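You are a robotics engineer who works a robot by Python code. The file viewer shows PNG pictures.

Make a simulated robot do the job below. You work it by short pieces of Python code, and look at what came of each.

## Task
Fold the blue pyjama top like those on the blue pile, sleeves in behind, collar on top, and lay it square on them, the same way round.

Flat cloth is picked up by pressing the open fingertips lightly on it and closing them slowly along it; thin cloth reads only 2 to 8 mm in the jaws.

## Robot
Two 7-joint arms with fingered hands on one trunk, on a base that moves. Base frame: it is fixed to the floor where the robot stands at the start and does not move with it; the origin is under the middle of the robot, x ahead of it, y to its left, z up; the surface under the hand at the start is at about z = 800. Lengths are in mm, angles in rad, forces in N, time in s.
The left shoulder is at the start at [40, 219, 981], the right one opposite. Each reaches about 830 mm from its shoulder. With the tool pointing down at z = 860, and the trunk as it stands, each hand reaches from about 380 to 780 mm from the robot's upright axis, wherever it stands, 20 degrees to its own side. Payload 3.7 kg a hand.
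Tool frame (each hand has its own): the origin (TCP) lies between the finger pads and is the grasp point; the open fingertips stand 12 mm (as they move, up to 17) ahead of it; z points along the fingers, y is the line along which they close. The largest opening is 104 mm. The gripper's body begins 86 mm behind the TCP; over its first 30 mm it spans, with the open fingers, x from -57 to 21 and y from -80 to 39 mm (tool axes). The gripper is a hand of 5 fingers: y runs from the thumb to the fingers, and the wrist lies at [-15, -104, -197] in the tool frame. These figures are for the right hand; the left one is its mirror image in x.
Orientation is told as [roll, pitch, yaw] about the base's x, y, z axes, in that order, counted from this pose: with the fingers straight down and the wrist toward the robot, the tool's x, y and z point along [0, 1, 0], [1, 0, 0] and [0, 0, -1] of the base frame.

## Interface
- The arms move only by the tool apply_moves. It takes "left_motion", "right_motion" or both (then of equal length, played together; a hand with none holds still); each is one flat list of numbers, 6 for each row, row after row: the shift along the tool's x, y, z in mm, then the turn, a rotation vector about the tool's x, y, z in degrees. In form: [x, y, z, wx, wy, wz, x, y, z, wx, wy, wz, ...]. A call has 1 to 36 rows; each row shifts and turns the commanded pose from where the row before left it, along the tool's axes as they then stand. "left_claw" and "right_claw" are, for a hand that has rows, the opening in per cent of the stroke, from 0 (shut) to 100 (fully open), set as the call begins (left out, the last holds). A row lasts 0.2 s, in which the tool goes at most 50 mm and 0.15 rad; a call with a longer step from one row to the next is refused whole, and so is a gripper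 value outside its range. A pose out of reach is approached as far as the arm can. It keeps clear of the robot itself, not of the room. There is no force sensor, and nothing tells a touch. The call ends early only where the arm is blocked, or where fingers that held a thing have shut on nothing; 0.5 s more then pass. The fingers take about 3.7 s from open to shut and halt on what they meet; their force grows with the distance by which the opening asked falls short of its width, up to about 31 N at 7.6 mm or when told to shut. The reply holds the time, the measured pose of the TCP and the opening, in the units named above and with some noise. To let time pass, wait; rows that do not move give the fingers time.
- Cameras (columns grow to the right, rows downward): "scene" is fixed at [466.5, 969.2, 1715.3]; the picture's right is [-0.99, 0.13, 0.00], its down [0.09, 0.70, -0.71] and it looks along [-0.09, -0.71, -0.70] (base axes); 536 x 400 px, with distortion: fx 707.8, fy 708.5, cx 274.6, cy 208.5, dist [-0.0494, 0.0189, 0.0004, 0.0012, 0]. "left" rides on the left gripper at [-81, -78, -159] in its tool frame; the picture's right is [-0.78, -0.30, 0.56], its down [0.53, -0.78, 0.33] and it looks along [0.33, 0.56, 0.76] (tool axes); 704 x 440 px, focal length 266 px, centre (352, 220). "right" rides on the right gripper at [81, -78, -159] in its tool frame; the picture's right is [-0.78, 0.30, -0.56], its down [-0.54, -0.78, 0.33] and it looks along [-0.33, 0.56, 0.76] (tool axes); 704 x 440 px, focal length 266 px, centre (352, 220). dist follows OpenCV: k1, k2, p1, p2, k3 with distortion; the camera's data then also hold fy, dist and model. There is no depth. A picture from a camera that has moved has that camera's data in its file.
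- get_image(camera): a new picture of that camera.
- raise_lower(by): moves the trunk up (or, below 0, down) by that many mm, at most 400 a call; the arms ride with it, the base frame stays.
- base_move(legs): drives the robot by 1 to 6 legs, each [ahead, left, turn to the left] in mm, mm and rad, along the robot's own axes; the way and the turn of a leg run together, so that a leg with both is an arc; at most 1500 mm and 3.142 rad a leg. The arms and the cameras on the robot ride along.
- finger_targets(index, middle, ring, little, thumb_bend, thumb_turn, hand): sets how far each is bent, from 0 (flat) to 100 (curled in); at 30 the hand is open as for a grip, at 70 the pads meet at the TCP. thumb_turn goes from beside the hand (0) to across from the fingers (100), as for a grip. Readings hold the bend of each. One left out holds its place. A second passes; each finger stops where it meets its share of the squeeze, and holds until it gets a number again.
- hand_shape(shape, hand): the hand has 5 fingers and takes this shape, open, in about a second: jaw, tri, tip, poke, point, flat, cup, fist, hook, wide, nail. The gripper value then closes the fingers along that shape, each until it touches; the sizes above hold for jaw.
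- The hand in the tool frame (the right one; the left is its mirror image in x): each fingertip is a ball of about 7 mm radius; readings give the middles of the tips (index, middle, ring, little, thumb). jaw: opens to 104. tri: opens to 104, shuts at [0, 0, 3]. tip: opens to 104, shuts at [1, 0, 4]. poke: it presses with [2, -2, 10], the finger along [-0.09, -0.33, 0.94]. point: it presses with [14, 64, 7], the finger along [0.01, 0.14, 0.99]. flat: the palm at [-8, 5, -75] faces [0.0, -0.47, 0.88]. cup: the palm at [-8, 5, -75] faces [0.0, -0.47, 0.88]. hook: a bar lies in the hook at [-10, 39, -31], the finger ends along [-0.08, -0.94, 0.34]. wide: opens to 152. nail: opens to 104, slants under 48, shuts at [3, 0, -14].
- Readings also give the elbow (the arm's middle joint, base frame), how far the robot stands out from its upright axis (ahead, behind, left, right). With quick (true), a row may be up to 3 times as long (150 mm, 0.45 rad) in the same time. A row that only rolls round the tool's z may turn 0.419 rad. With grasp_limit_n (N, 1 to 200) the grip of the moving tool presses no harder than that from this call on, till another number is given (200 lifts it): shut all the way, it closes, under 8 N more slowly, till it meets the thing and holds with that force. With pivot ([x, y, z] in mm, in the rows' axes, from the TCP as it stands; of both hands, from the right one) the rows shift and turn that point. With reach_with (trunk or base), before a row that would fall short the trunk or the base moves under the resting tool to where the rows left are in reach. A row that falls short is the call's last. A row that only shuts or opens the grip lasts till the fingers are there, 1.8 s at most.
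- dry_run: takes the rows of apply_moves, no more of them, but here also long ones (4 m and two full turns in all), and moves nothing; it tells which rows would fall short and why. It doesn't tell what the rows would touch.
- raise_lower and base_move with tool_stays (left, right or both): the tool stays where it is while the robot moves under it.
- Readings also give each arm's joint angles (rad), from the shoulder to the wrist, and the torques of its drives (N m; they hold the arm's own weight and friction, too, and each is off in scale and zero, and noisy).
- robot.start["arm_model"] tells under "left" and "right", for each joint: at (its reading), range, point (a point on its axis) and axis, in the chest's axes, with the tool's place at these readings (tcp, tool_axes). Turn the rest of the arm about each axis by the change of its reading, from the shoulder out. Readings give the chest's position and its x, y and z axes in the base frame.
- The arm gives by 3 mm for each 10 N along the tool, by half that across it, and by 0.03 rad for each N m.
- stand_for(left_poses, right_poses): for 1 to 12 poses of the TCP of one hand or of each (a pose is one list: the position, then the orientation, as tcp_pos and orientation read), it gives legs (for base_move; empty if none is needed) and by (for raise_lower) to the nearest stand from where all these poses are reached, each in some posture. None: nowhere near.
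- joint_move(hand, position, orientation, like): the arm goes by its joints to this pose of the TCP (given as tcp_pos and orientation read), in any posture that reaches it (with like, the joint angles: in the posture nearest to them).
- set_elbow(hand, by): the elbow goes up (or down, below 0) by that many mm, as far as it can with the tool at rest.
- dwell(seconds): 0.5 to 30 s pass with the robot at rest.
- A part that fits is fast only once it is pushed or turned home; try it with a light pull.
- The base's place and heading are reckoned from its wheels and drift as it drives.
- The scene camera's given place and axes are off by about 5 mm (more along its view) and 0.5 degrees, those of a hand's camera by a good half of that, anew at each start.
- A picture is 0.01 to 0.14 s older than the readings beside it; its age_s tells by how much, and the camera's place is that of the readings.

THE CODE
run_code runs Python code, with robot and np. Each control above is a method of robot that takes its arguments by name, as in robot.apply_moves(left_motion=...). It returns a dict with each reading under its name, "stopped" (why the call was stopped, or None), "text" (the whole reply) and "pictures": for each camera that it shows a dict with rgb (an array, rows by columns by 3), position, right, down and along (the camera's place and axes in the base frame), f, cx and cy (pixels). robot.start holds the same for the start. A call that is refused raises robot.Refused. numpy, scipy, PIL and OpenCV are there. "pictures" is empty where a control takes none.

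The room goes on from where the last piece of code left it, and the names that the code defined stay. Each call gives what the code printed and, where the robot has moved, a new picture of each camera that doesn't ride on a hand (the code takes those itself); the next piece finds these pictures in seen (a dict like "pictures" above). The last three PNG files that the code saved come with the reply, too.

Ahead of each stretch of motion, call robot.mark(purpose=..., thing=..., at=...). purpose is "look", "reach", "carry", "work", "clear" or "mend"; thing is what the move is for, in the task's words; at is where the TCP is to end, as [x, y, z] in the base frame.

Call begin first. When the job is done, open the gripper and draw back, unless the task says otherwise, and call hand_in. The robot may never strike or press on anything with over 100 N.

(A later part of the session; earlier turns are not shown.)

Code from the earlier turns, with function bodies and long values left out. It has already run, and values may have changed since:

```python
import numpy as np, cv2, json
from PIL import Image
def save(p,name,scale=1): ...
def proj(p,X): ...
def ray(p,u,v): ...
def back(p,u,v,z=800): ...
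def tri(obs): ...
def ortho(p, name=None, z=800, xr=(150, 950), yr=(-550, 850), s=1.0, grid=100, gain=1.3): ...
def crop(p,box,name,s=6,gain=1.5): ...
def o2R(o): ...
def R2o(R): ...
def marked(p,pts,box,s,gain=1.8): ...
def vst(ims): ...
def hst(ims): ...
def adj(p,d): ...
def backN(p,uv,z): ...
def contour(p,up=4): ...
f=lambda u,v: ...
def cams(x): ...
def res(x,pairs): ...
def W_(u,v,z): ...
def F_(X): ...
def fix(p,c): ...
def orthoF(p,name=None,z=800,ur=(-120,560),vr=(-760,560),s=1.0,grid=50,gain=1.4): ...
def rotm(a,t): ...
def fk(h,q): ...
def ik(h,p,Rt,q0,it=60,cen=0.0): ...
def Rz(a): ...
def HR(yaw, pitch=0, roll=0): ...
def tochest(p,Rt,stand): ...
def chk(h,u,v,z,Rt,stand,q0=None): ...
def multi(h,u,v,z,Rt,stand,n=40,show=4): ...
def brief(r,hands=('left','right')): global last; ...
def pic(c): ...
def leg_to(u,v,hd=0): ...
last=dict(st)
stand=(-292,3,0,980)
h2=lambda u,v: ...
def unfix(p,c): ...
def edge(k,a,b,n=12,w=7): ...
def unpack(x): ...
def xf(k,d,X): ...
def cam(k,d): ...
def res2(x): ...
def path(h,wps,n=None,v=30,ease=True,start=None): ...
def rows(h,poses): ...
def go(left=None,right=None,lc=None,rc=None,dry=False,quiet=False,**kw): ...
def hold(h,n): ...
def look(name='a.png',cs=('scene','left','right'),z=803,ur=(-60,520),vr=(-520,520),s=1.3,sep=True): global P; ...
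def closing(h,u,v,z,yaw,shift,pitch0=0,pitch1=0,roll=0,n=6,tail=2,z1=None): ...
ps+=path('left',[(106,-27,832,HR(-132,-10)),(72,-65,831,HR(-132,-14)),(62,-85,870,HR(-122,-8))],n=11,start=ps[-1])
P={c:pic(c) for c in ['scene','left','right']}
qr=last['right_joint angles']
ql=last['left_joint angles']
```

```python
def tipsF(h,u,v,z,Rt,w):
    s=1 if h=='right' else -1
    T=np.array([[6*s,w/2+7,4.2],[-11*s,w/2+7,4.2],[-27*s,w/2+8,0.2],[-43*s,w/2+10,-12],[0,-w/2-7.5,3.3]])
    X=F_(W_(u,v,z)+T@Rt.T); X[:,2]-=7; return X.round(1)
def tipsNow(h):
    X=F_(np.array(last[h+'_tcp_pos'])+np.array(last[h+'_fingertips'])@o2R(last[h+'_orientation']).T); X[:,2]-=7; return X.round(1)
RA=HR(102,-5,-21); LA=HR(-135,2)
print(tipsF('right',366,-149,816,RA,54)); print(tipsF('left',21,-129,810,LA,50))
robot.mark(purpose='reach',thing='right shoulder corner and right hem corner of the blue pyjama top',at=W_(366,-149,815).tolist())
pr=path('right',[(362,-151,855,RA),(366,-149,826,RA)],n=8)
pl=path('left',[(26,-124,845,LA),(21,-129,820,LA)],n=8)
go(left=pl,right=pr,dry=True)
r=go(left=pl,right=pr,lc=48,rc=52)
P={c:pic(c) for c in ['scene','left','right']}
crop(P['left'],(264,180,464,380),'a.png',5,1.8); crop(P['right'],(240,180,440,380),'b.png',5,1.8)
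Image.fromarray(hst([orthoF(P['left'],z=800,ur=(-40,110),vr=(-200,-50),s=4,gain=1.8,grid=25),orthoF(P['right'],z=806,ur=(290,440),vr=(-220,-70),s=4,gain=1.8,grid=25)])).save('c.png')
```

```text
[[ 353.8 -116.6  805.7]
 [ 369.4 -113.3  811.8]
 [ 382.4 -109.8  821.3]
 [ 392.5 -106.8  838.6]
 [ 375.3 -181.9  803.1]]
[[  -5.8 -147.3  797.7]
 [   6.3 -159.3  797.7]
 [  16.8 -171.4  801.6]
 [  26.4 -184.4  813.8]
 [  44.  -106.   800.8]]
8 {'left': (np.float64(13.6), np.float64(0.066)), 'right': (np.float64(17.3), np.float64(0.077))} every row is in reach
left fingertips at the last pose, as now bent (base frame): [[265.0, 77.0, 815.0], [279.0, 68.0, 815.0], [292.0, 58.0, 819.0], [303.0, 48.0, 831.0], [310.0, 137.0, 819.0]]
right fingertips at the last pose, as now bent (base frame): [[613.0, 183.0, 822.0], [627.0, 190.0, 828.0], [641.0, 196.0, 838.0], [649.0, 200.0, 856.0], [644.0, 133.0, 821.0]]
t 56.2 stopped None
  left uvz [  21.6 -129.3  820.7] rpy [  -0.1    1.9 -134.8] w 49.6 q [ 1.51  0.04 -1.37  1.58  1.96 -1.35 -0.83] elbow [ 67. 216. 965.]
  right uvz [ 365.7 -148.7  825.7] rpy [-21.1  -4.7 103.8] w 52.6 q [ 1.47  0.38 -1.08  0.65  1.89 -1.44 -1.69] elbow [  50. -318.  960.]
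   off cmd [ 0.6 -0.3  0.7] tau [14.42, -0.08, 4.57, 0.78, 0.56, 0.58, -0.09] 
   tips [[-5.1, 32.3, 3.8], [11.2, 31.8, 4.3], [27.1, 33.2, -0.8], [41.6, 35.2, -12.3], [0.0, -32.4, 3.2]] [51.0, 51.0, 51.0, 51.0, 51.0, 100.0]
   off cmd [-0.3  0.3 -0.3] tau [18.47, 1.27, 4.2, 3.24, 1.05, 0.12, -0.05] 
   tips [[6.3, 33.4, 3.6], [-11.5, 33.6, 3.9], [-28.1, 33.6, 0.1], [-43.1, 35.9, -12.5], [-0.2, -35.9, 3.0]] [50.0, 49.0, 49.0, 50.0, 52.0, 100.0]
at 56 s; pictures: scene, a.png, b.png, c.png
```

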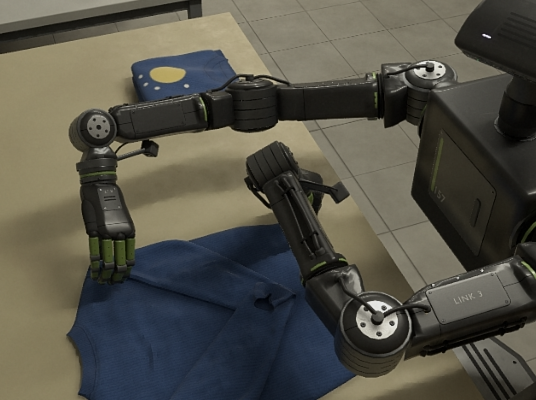

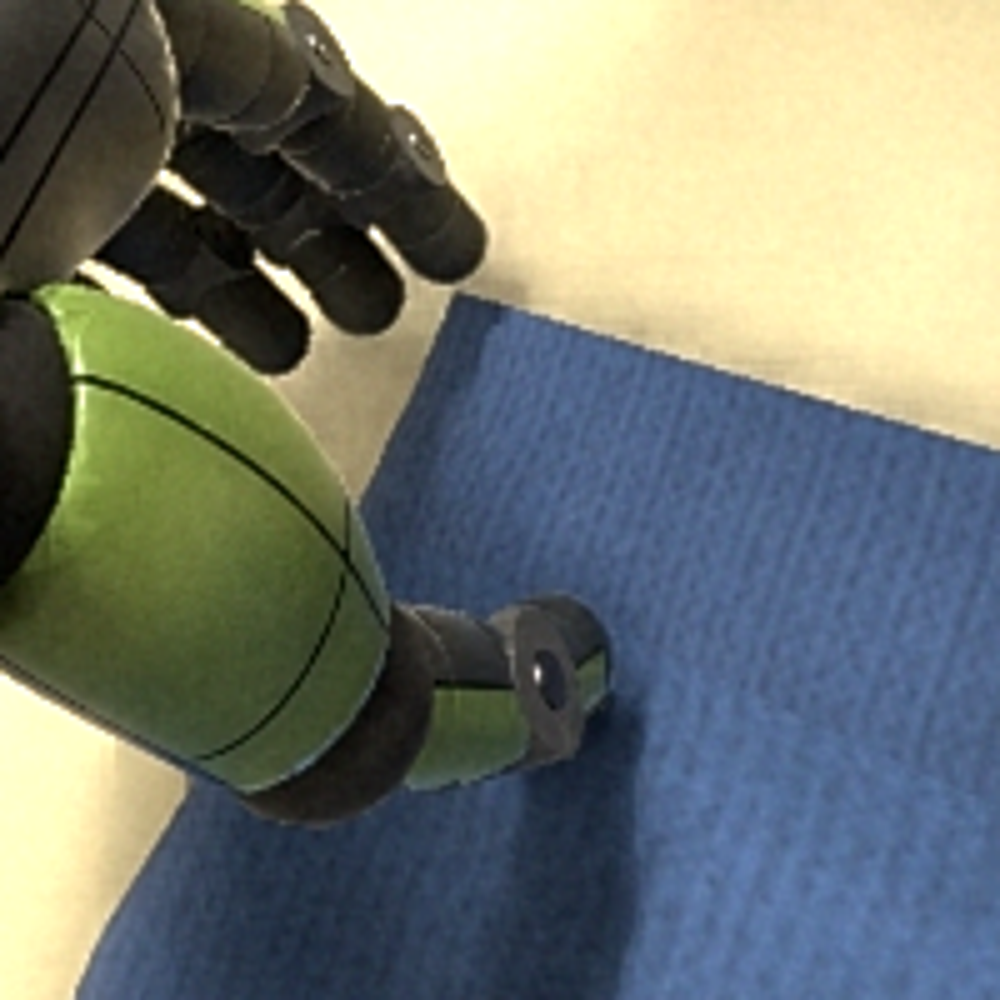

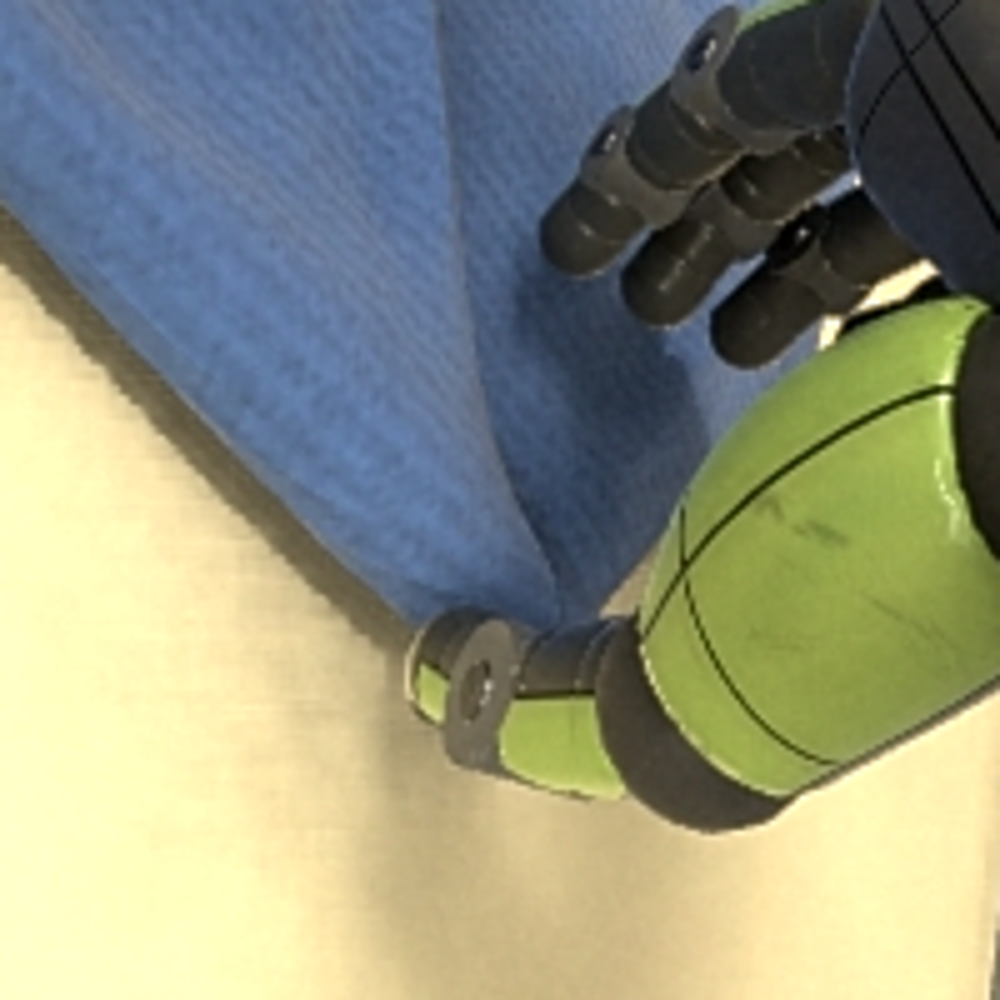

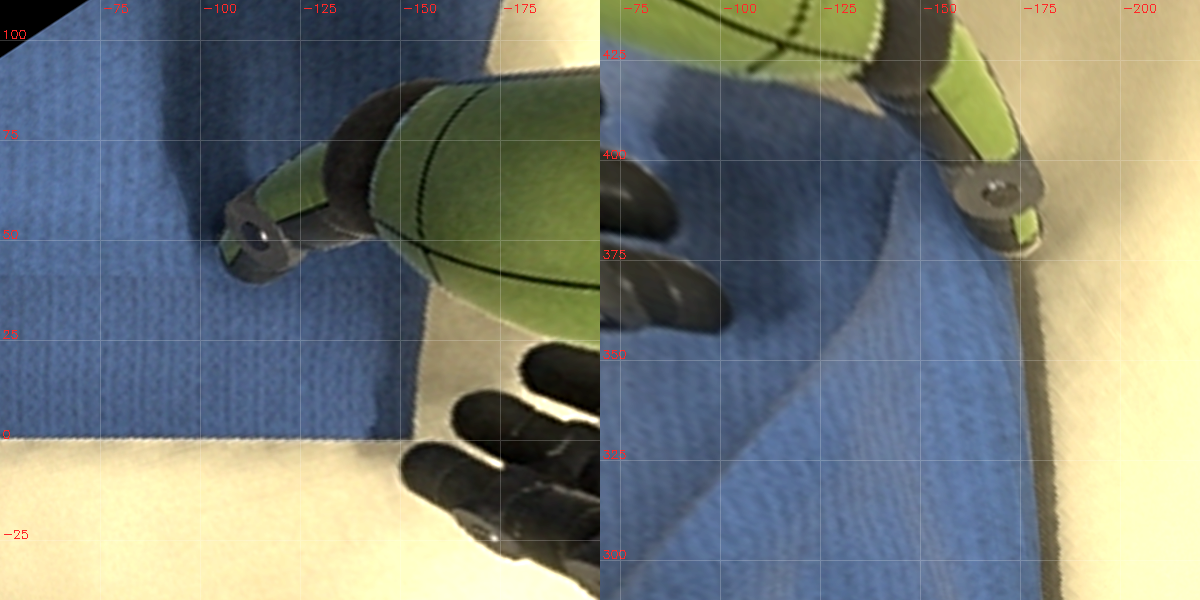

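```python
r=go(left=path('left',[(21,-129,808,LA)],n=3),right=path('right',[(366,-149,812,RA)],n=3))
print(tipsNow('left'),tipsNow('right'))
P={c:pic(c) for c in ['left','right']}
Image.fromarray(hst([marked(P['left'],[],(284,200,444,360),4),marked(P['right'],[],(260,200,420,360),4)])).save('a.png')
```

```text
t 57.3 stopped None
  left uvz [  21.8 -129.5  808.8] rpy [  -0.1    1.9 -134.8] w 49.6 q [ 1.49  0.04 -1.38  1.58  1.94 -1.34 -0.84] elbow [ 66. 217. 958.]
  right uvz [ 365.7 -148.5  815.2] rpy [-21.3  -4.6 103.7] w 52.9 q [ 1.45  0.39 -1.08  0.66  1.88 -1.43 -1.7 ] elbow [  49. -319.  954.]
   off cmd [ 0.8 -0.5  0.8] tau [14.2, -0.6, 4.79, 0.29, 0.53, 0.47, -0.09] 
   tips [[-5.1, 32.3, 3.8], [11.2, 31.8, 4.3], [27.5, 32.2, 0.4], [41.6, 35.2, -12.3], [0.0, -32.4, 3.2]] [51.0, 51.0, 51.0, 51.0, 51.0, 100.0]
   off cmd [-0.3  0.5  3.2] tau [16.44, 0.02, 2.84, 2.27, 0.63, 0.06, -0.06] 
   tips [[6.3, 33.4, 3.6], [-11.5, 33.6, 3.9], [-28.1, 33.6, 0.1], [-43.1, 35.9, -12.5], [-1.5, -35.0, 3.1]] [50.0, 49.0, 49.0, 50.0, 52.0, 100.0]
[[  -4.5 -148.7  796.9]
 [   7.5 -159.9  796.4]
 [  18.7 -171.7  800.3]
 [  26.3 -184.1  812.8]
 [  44.7 -106.5  799.7]] [[ 353.2 -116.8  805.2]
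 [ 369.5 -113.1  811.4]
 [ 383.4 -110.5  821. ]
 [ 392.3 -107.4  838.3]
 [ 376.3 -181.6  803.1]]
at 57 s; pictures: scene, a.png
```

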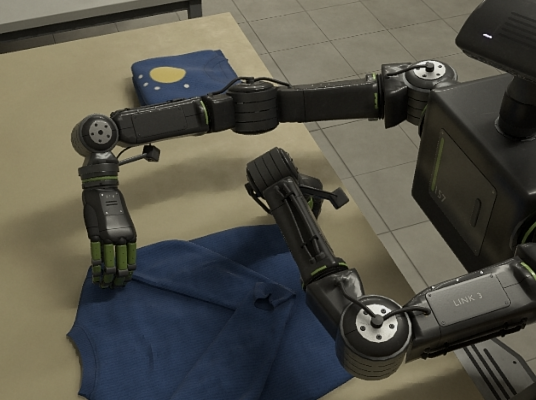

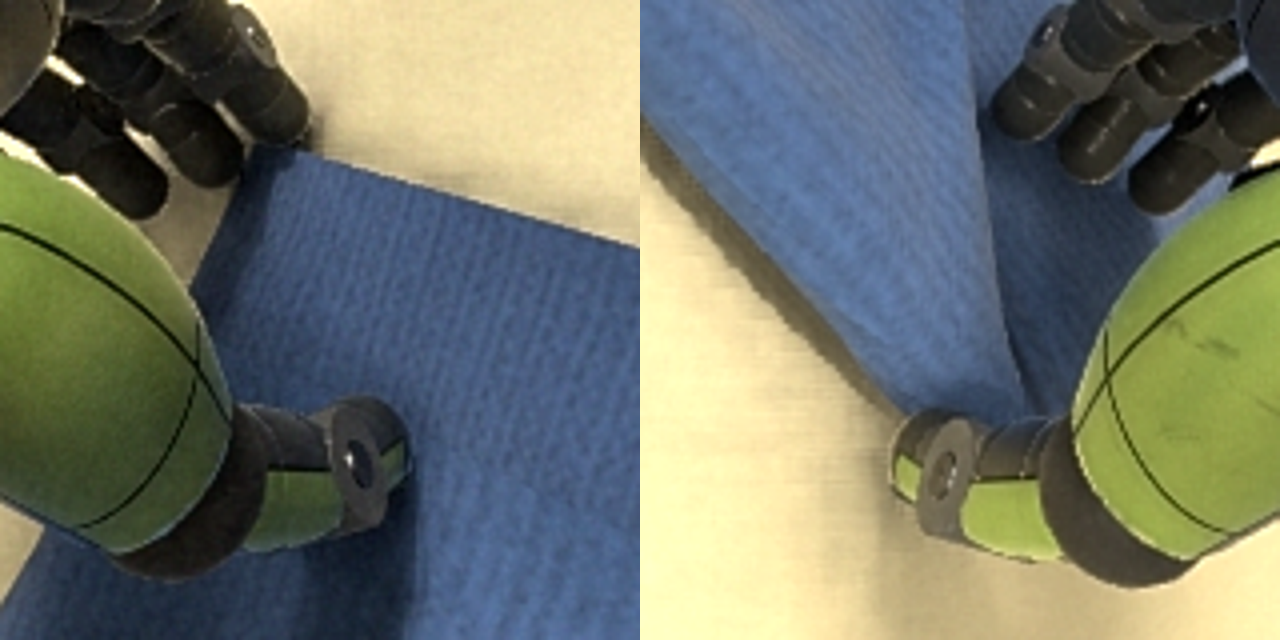

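```python
r=go(left=path('left',[(21,-129,804,LA)],n=2))
print(tipsNow('left'))
```

```text
t 58.1 stopped None
  left uvz [  21.5 -129.7  808.1] rpy [   0.     1.7 -134.8] w 50.1 q [ 1.48  0.04 -1.38  1.58  1.94 -1.34 -0.84] elbow [ 66. 217. 957.]
   off cmd [ 0.5 -0.7  4.1] tau [12.33, -0.94, 2.92, 0.66, 0.02, 0.01, -0.12] 
   tips [[-6.1, 30.9, 3.5], [11.2, 31.8, 4.3], [27.5, 32.2, 0.4], [41.6, 35.2, -12.3], [0.0, -32.4, 3.2]] [51.0, 51.0, 51.0, 51.0, 51.0, 100.0]
[[  -4.6 -147.3  796.7]
 [   7.1 -160.1  795.8]
 [  18.3 -172.   799.7]
 [  25.9 -184.3  812.3]
 [  44.3 -106.7  798.9]]
at 58 s; pictures: scene
```

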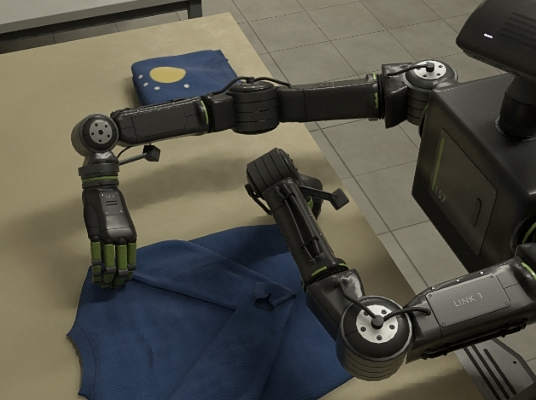

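```python
r=go(left=closing('left',21,-129,805,-135,-20,2,0,0,n=9,tail=2),right=closing('right',366,-149,812.5,102,21,-5,-3,-21,n=9,tail=2,z1=813),lc=0,rc=0)
P={c:pic(c) for c in ['scene','left','right']}
Image.fromarray(hst([marked(P['left'],[],(264,180,464,380),3),marked(P['right'],[],(240,180,440,380),3)])).save('a.png')
save(P['scene'],'b.png',2.2)
```

```text
t 60.9 stopped None
  left uvz [  36.1 -115.4  808.5] rpy [  -0.1    0.4 -135.2] w 0.0 q [ 1.47  0.09 -1.36  1.56  1.96 -1.37 -0.9 ] elbow [ 66. 230. 951.]
  right uvz [ 361.1 -128.2  814.2] rpy [-20.9  -3.1 103.3] w 0.0 q [ 1.44  0.38 -1.09  0.75  1.85 -1.39 -1.62] elbow [  49. -318.  951.]
   off cmd [ 1.  -0.6  3.5] tau [12.38, -0.59, 2.92, 1.1, 0.24, 0.48, -0.11] 
   tips [[-5.8, 5.1, 5.3], [13.5, 2.5, 3.1], [26.4, -0.3, -0.5], [42.9, 2.1, -12.5], [-0.1, -8.7, 3.0]] [68.0, 71.0, 72.0, 72.0, 69.0, 100.0]
   off cmd [-0.5  0.3  1.2] tau [16.47, 1.23, 3.34, 2.94, 0.57, -0.34, 0.01] 
   tips [[2.7, 5.5, 5.1], [-13.3, 5.2, 5.0], [-28.2, -1.6, 1.1], [-41.6, 1.2, -11.9], [-0.5, -9.7, 4.1]] [68.0, 70.0, 72.0, 72.0, 70.0, 100.0]
at 61 s; pictures: scene, a.png, b.png
```

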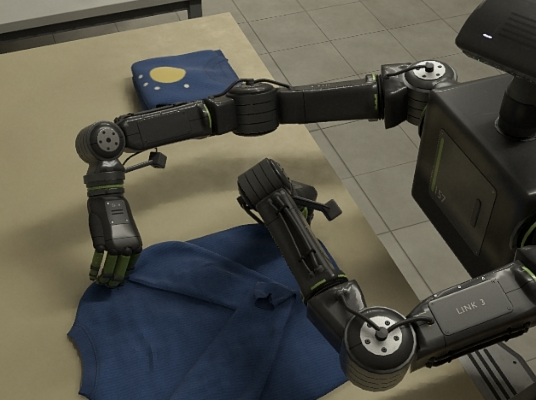

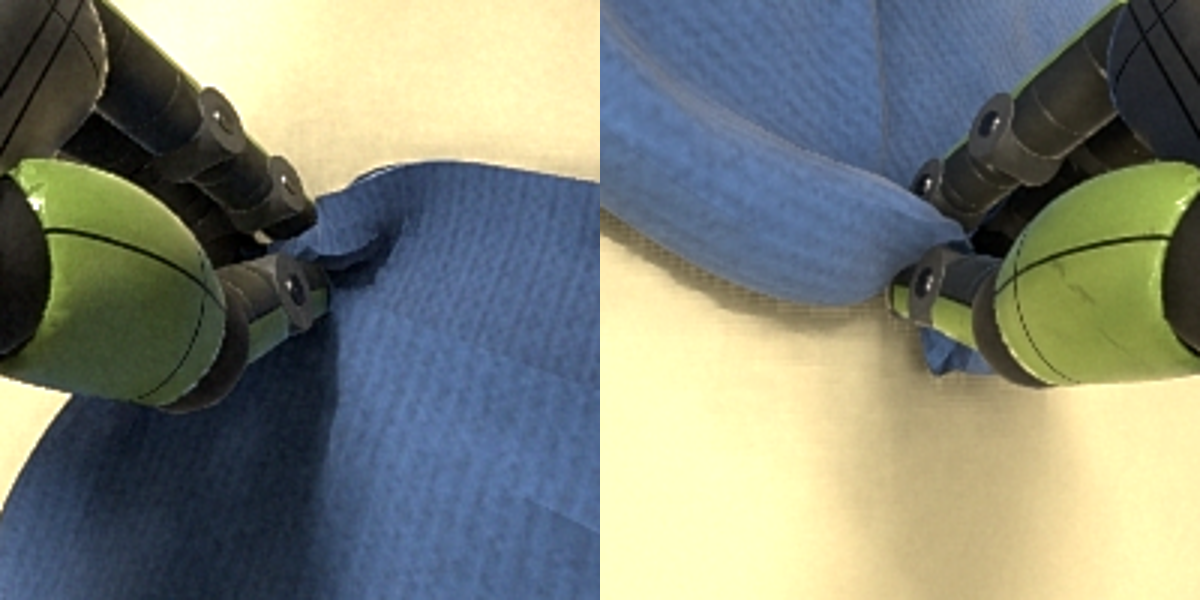

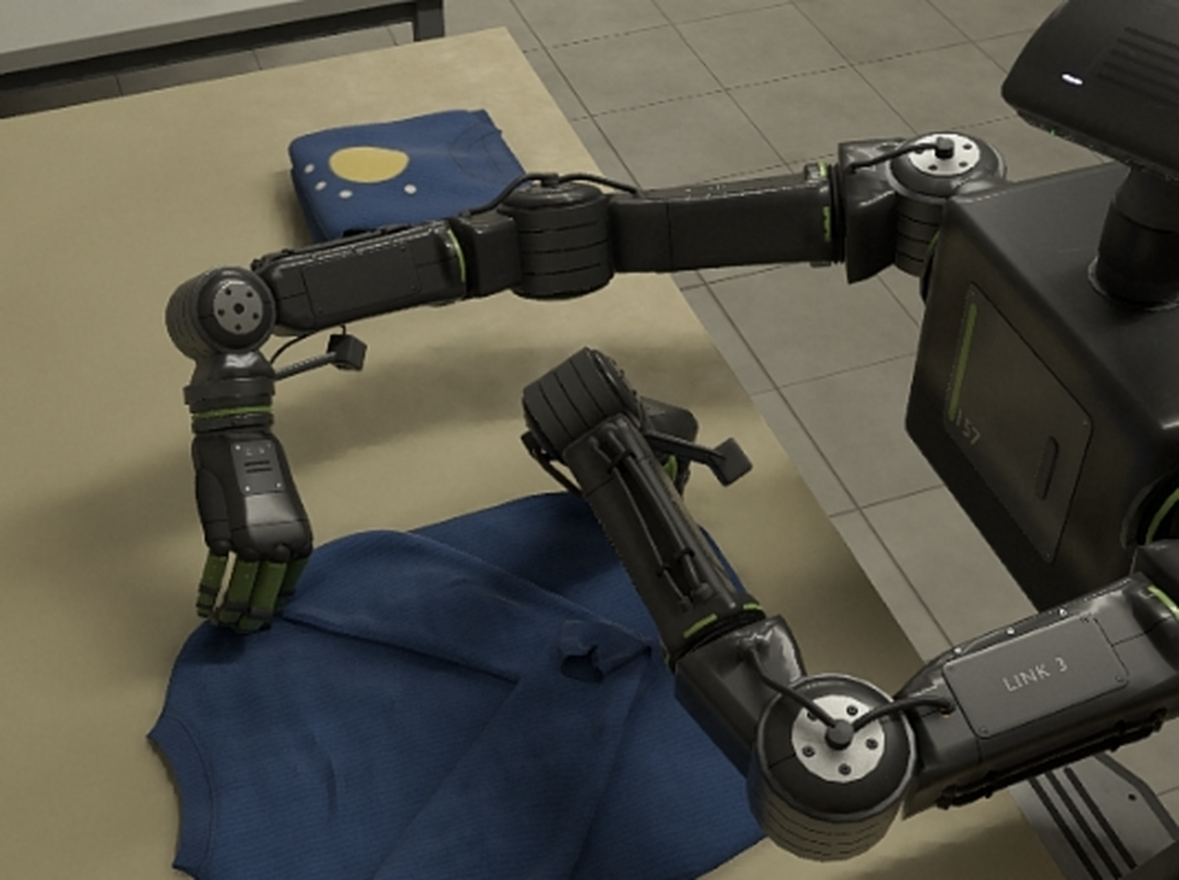

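```python
robot.mark(purpose='work',thing='right side of the blue pyjama top, folded in over the back',at=W_(364,-58,832).tolist())
pl=path('left',[(36,-101,836,HR(-124,-2)),(34,-72,870,HR(-100,-8)),(32,-52,872,HR(-80,-12))],n=10)
pr=path('right',[(363,-112,844,HR(99,0,-21)),(366,-80,880,HR(92,8,-22)),(368,-52,882,HR(86,14,-23))],n=10)
go(left=pl,right=pr,dry=True)
r=go(left=pl,right=pr)
P={c:pic(c) for c in ['scene','left','right']}
save(P['scene'],'a.png',2.2); save(P['left'],'b.png',1.6); save(P['right'],'c.png',1.6)
```

```text
10 {'left': (np.float64(16.2), np.float64(0.144)), 'right': (np.float64(17.4), np.float64(0.073))} every row is in reach
left fingertips at the last pose, as now bent (base frame): [[280.0, 174.0, 868.0], [295.0, 183.0, 868.0], [309.0, 192.0, 872.0], [323.0, 199.0, 885.0], [280.0, 188.0, 868.0]]
right fingertips at the last pose, as now bent (base frame): [[606.0, 258.0, 874.0], [625.0, 258.0, 883.0], [637.0, 256.0, 892.0], [644.0, 262.0, 909.0], [614.0, 246.0, 880.0]]
t 64.5 stopped None
  left uvz [ 32.7 -52.5 872.2] rpy [ -0.3 -12.1 -79.9] w 0.0 q [ 1.59  0.58 -1.35  2.22  1.48 -0.92  0.32] elbow [ 26. 379. 990.]
  right uvz [366.9 -52.2 881.5] rpy [-23.7  12.8  80.4] w 0.0 q [ 1.66  0.23 -1.34  0.94  1.52 -1.27 -0.88] elbow [  61. -270. 1015.]
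   off cmd [ 0.7 -0.5  0.2] tau [11.86, -0.67, 4.35, -0.09, -0.15, 1.11, -0.05] 
   tips [[-7.3, 5.7, 5.5], [10.7, 2.6, 5.1], [26.4, -0.3, -0.5], [42.9, 2.1, -12.5], [-1.3, -8.8, 2.5]] [67.0, 71.0, 72.0, 72.0, 70.0, 100.0]
   off cmd [-1.1 -0.2 -0.5] tau [18.47, 0.83, 5.33, 1.45, 0.24, 0.51, -0.09] 
   tips [[8.0, 5.1, 5.7], [-10.2, 3.0, 4.8], [-27.7, -1.9, 0.1], [-41.6, 1.2, -11.9], [-0.1, -7.2, 4.0]] [66.0, 70.0, 72.0, 72.0, 70.0, 100.0]
at 65 s; pictures: scene, a.png, b.png, c.png
```

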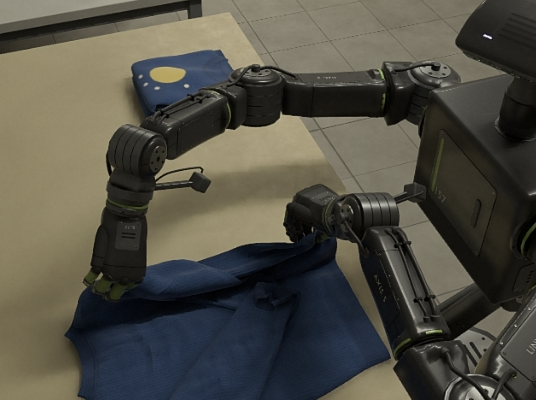

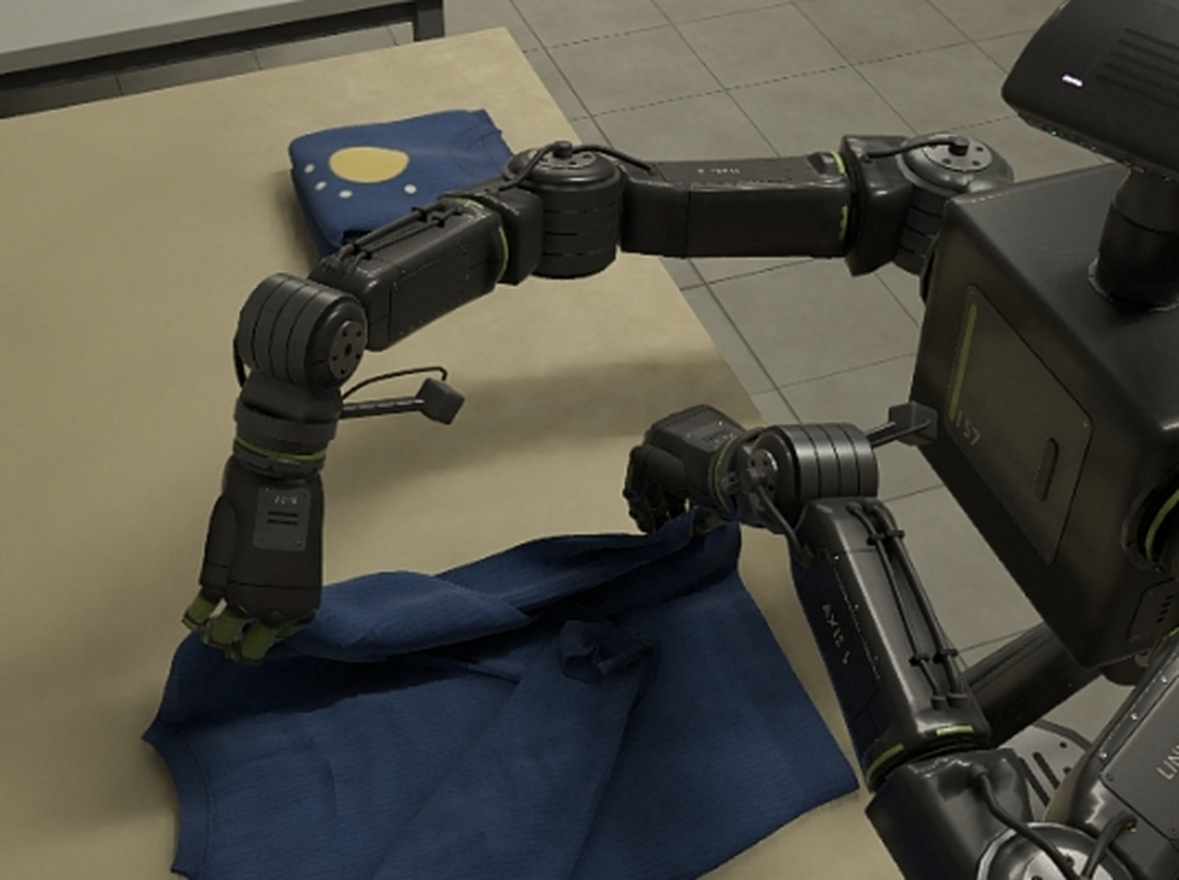

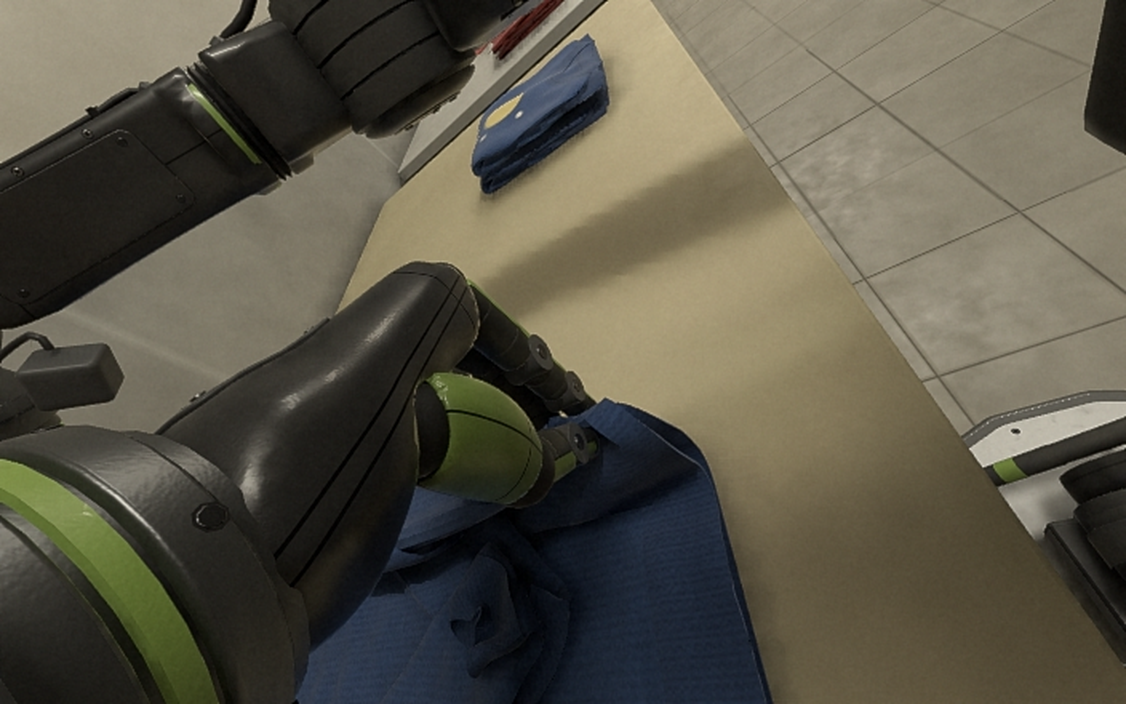

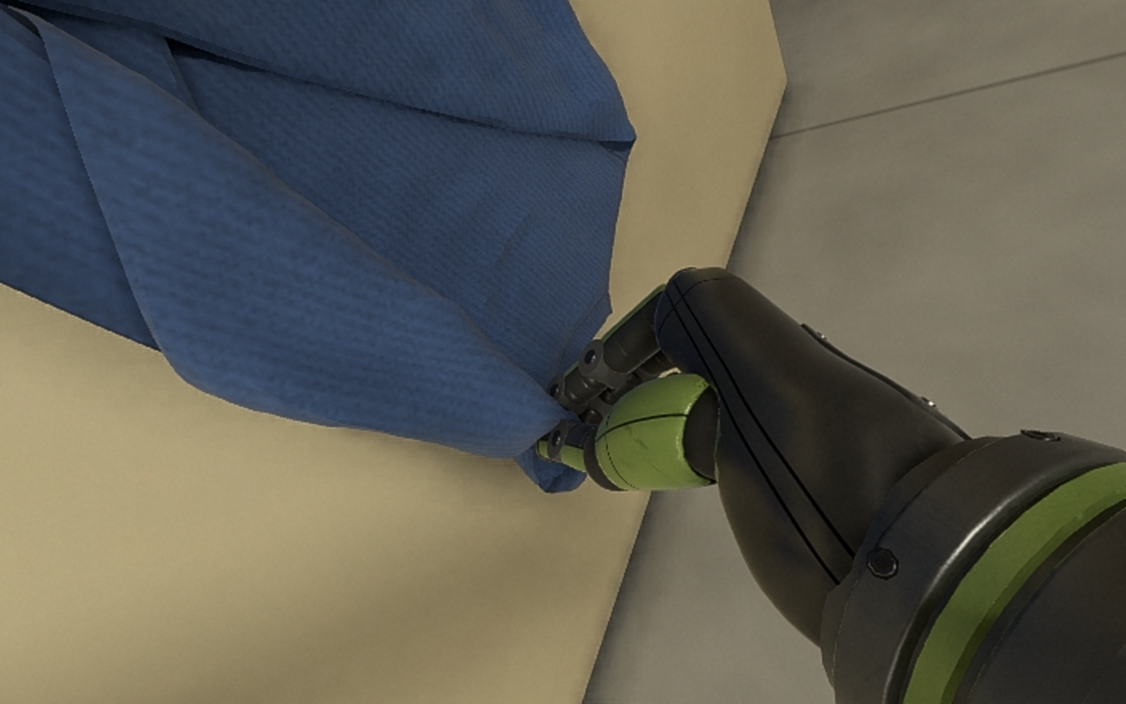

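```python
def T2(a,b):
    X,e=tri([(P[c],u/s-.5+.5/s,v/s-.5+.5/s) for c,u,v,s in (a,b)]); print(F_(X).round(),e); return X
T2(('right',160,350,1.6),('scene',440,577,2.2))
T2(('right',45,22,1.6),('scene',527,620,2.2))
T2(('right',186,382,1.6),('scene',405,570,2.2))
T2(('left',703,470,1.6),('scene',738,566,2.2))
crop(P['scene'],(60,200,370,340),'a.png',4,2.4)
crop(P['left'],(220,220,500,440),'b.png',4,2.6)
```

```text
[230. -84. 853.] [array([-12.3,  -9.7]), array([-3.4, -0.1])]
[178. -27. 844.] [array([-7.7, -6.1]), array([-1.2,  0.6])]
[246. -91. 858.] [array([4.8, 4. ]), array([1.5, 0.2])]
[ -2. -43. 815.] [array([-3.1, -3.1]), array([1.2, 1.4])]
at 65 s; pictures: a.png, b.png
```

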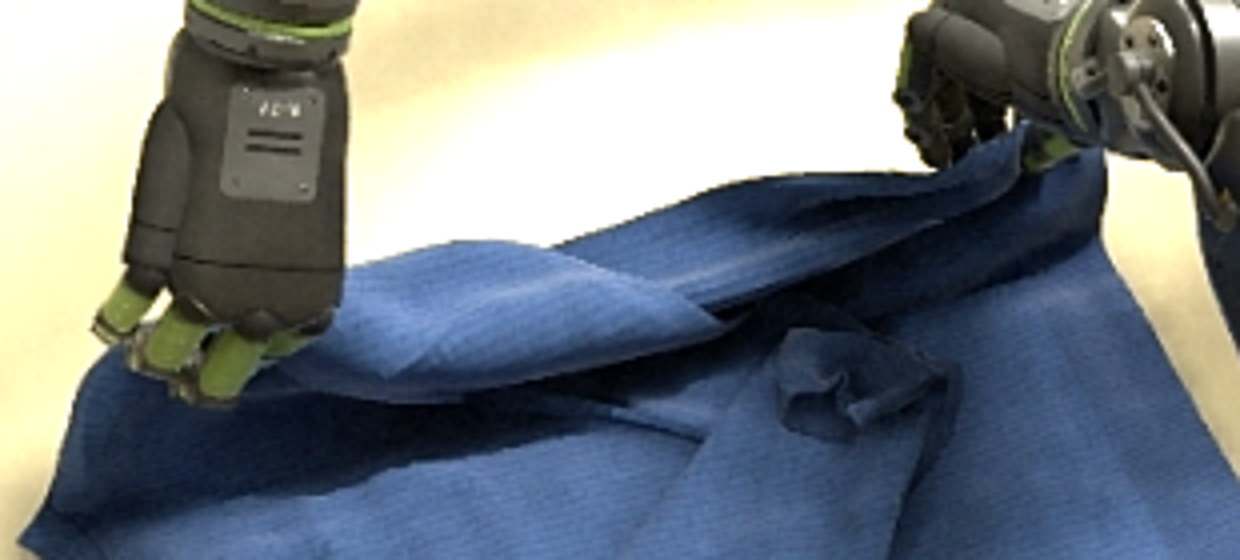

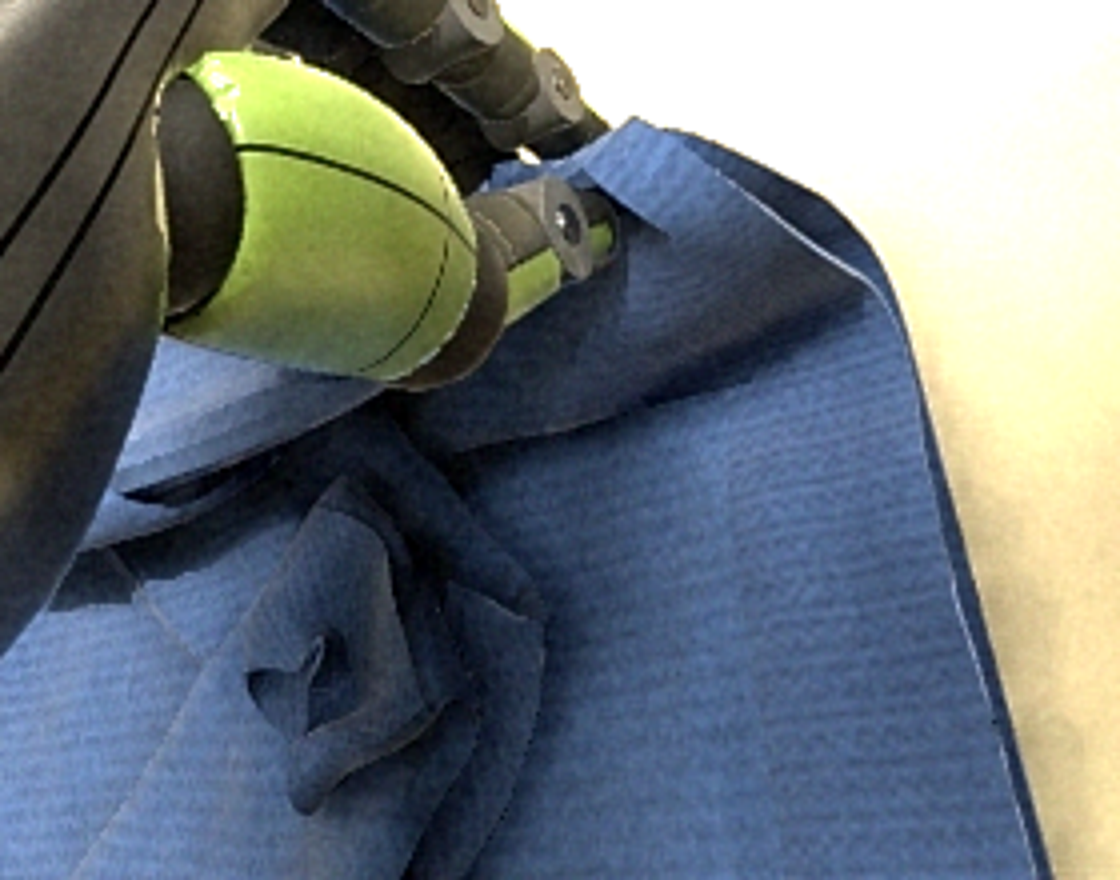

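```python
pl=path('left',[(31,-58,845,HR(-68,-14)),(30,-66,820,HR(-58,-16))],n=7)
pr=path('right',[(368,-54,860,HR(84,20,-23)),(367,-60,838,HR(82,25,-23))],n=7)
go(left=pl,right=pr,dry=True)
r=go(left=pl,right=pr)
P={c:pic(c) for c in ['scene','left','right']}
crop(P['scene'],(50,180,400,400),'a.png',3,2.2); save(P['left'],'b.png',1.6); save(P['right'],'c.png',1.6)
```

```text
7 {'left': (np.float64(11.4), np.float64(0.083)), 'right': (np.float64(9.4), np.float64(0.048))} every row is in reach
left fingertips at the last pose, as now bent (base frame): [[284.0, 159.0, 817.0], [295.0, 173.0, 816.0], [304.0, 187.0, 820.0], [315.0, 199.0, 832.0], [279.0, 172.0, 815.0]]
right fingertips at the last pose, as now bent (base frame): [[607.0, 248.0, 829.0], [624.0, 248.0, 837.0], [637.0, 247.0, 849.0], [646.0, 254.0, 864.0], [612.0, 238.0, 837.0]]
t 66.6 stopped None
  left uvz [ 31.1 -66.4 820.6] rpy [ -0.2 -16.2 -57.8] w 0.0 q [ 1.45  0.49 -1.46  2.4   0.78 -1.13  1.03] elbow [ 37. 354. 949.]
  right uvz [366.7 -60.3 837.9] rpy [-24.9  23.   71.8] w 0.0 q [ 1.66  0.15 -1.49  0.9   1.41 -1.29 -0.71] elbow [  65. -244. 1012.]
   off cmd [ 1.1 -0.4  0.6] tau [11.88, -1.19, 4.34, 1.15, -0.52, 0.56, 0.0] 
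   tips [[-7.3, 5.7, 5.5], [10.7, 2.6, 5.1], [26.4, -0.3, -0.5], [42.9, 2.1, -12.5], [-1.3, -8.8, 2.5]] [67.0, 71.0, 72.0, 72.0, 70.0, 100.0]
   off cmd [-0.3 -0.3 -0.1] tau [18.78, 0.94, 5.06, 0.91, 0.04, 0.3, -0.09] 
   tips [[8.0, 5.1, 5.7], [-10.2, 3.0, 4.8], [-27.7, -1.9, 0.1], [-41.6, 1.2, -11.9], [-0.1, -7.2, 4.0]] [66.0, 70.0, 72.0, 72.0, 70.0, 100.0]
at 67 s; pictures: scene, a.png, b.png, c.png
```

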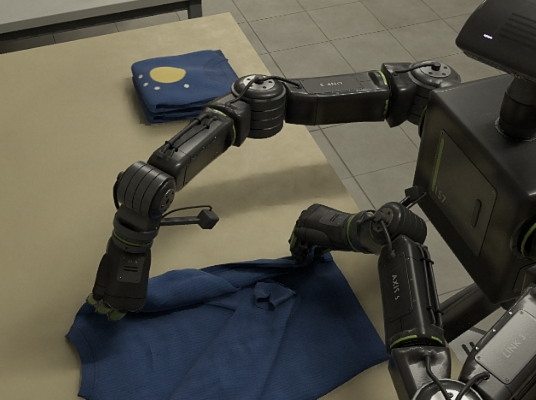

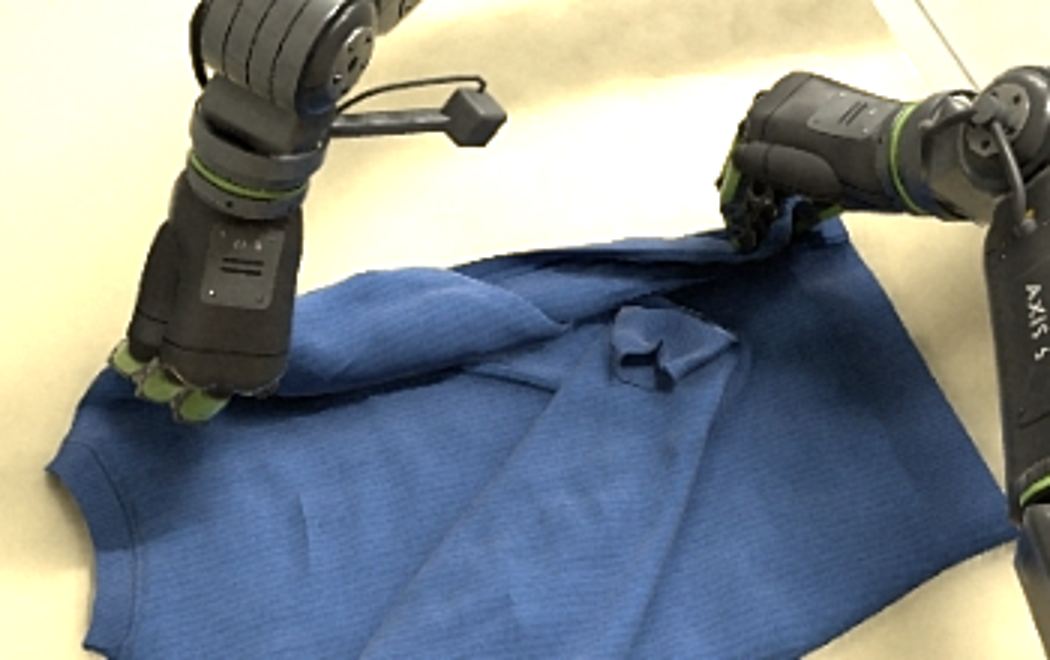

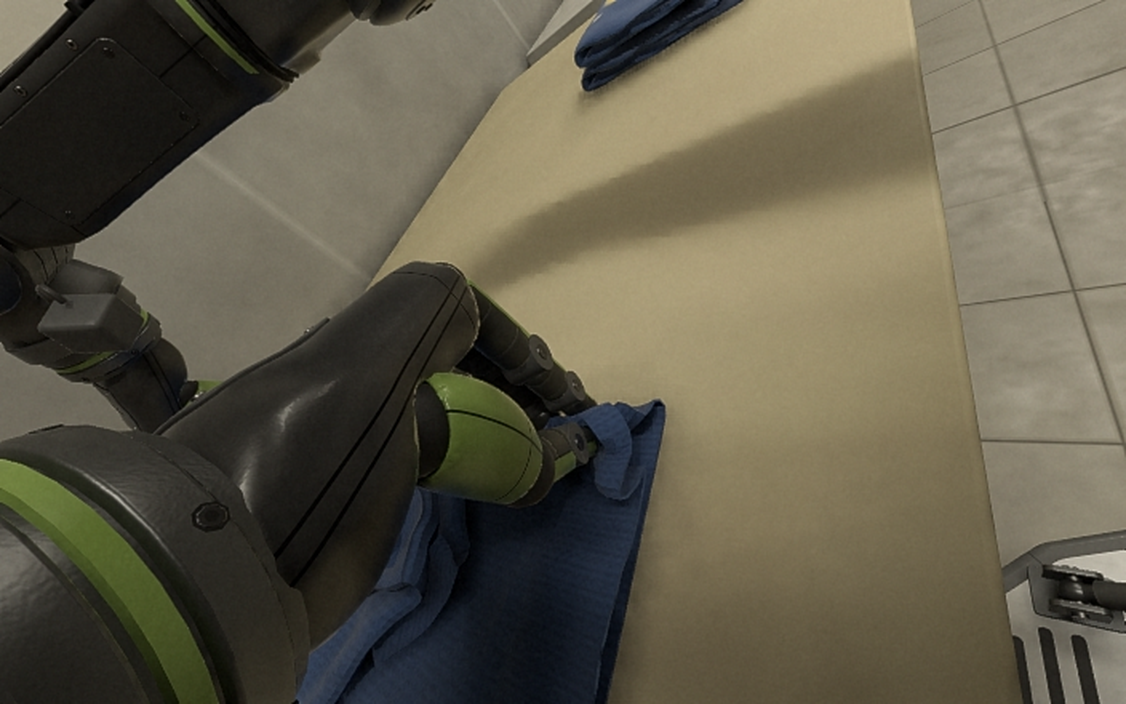

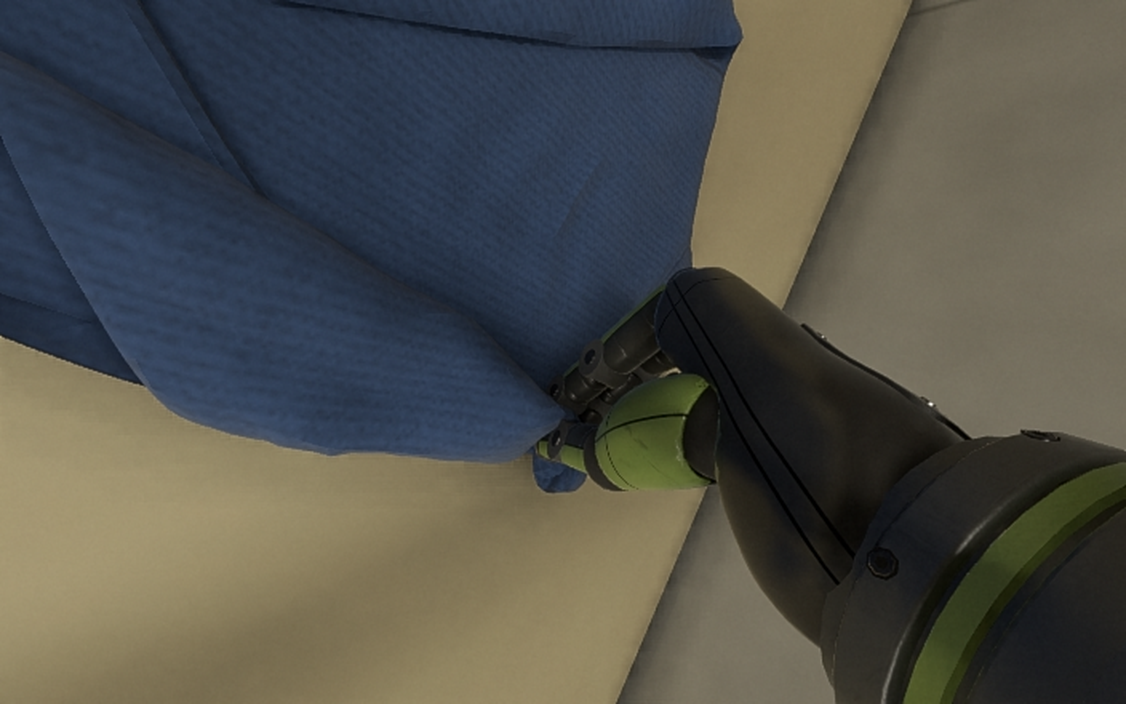

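```python
robot.mark(purpose='mend',thing='edge strip of the right side of the blue pyjama top, to turn it inward',at=W_(255,-100,835).tolist())
pr=hold('right',3)+path('right',[(366,-55,852,HR(82,23,-23)),(355,-62,890,HR(84,12,-20)),(300,-125,895,HR(88,-12,-10)),(255,-165,862,HR(90,-32,-4))],n=15)
for w in [(255,-165,862,HR(90,-32,-4)),(255,-95,835,HR(90,-35,-4)),(255,-40,880,HR(90,0,-8)),(255,0,840,HR(90,35,-12))]: print(chk('right',*w,stand,qr))
go(right=pr,dry=True)
r=go(right=pr,rc=42)
P={c:pic(c) for c in ['scene','left','right']}
crop(P['scene'],(50,180,400,400),'a.png',3,2.2); save(P['left'],'b.png',1.6); crop(P['right'],(0,0,560,440),'c.png',2,1.8)
```

```text
r (255,-165,862) err 0 q [ 1.09  0.63 -0.6   1.16  2.05 -1.52 -1.2 ] margin 0.49 j5 elbow [ 281. -399.  874.] wrist [ 554. -361.  975.]
r (255,-95,835) err 0 q [ 1.    0.51 -0.58  1.23  1.97 -1.4  -1.18] margin 0.61 j5 elbow [ 286. -367.  842.] wrist [ 555. -297.  937.]
r (255,-40,880) err 0 q [ 1.54  0.44 -1.18  1.3   1.77 -1.36 -0.76] margin 0.65 j5 elbow [ 335. -339.  978.] wrist [ 534. -147. 1077.]
r (255,0,840) err 0 q [ 1.74  0.05 -1.59  1.1   1.56 -1.51 -0.53] margin 0.45 j1 elbow [ 353. -218. 1035.] wrist [ 516.   25. 1060.]
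18 {'right': (np.float64(22.8), np.float64(0.11))} every row is in reach
right fingertips at the last pose, as now bent (base frame): [[515.0, 124.0, 860.0], [534.0, 128.0, 861.0], [552.0, 124.0, 863.0], [566.0, 123.0, 876.0], [526.0, 116.0, 855.0]]
t 72.0 stopped None
  right uvz [ 254.9 -164.8  861.4] rpy [ -4.8 -32.   92.4] w 44.2 q [ 1.2   0.74 -0.88  1.18  2.26 -1.39 -1.27] elbow [ -18. -418.  904.]
   off cmd [-0.1  0.2 -0.6] tau [15.95, 2.96, 5.75, 3.13, 1.29, 0.17, -0.08] 
   tips [[6.3, 29.1, 3.3], [-10.6, 29.3, 3.4], [-26.8, 28.8, 1.4], [-42.1, 32.4, -11.4], [0.4, -29.3, 3.0]] [53.0, 53.0, 53.0, 53.0, 52.0, 100.0]
at 72 s; pictures: scene, a.png, b.png, c.png
```

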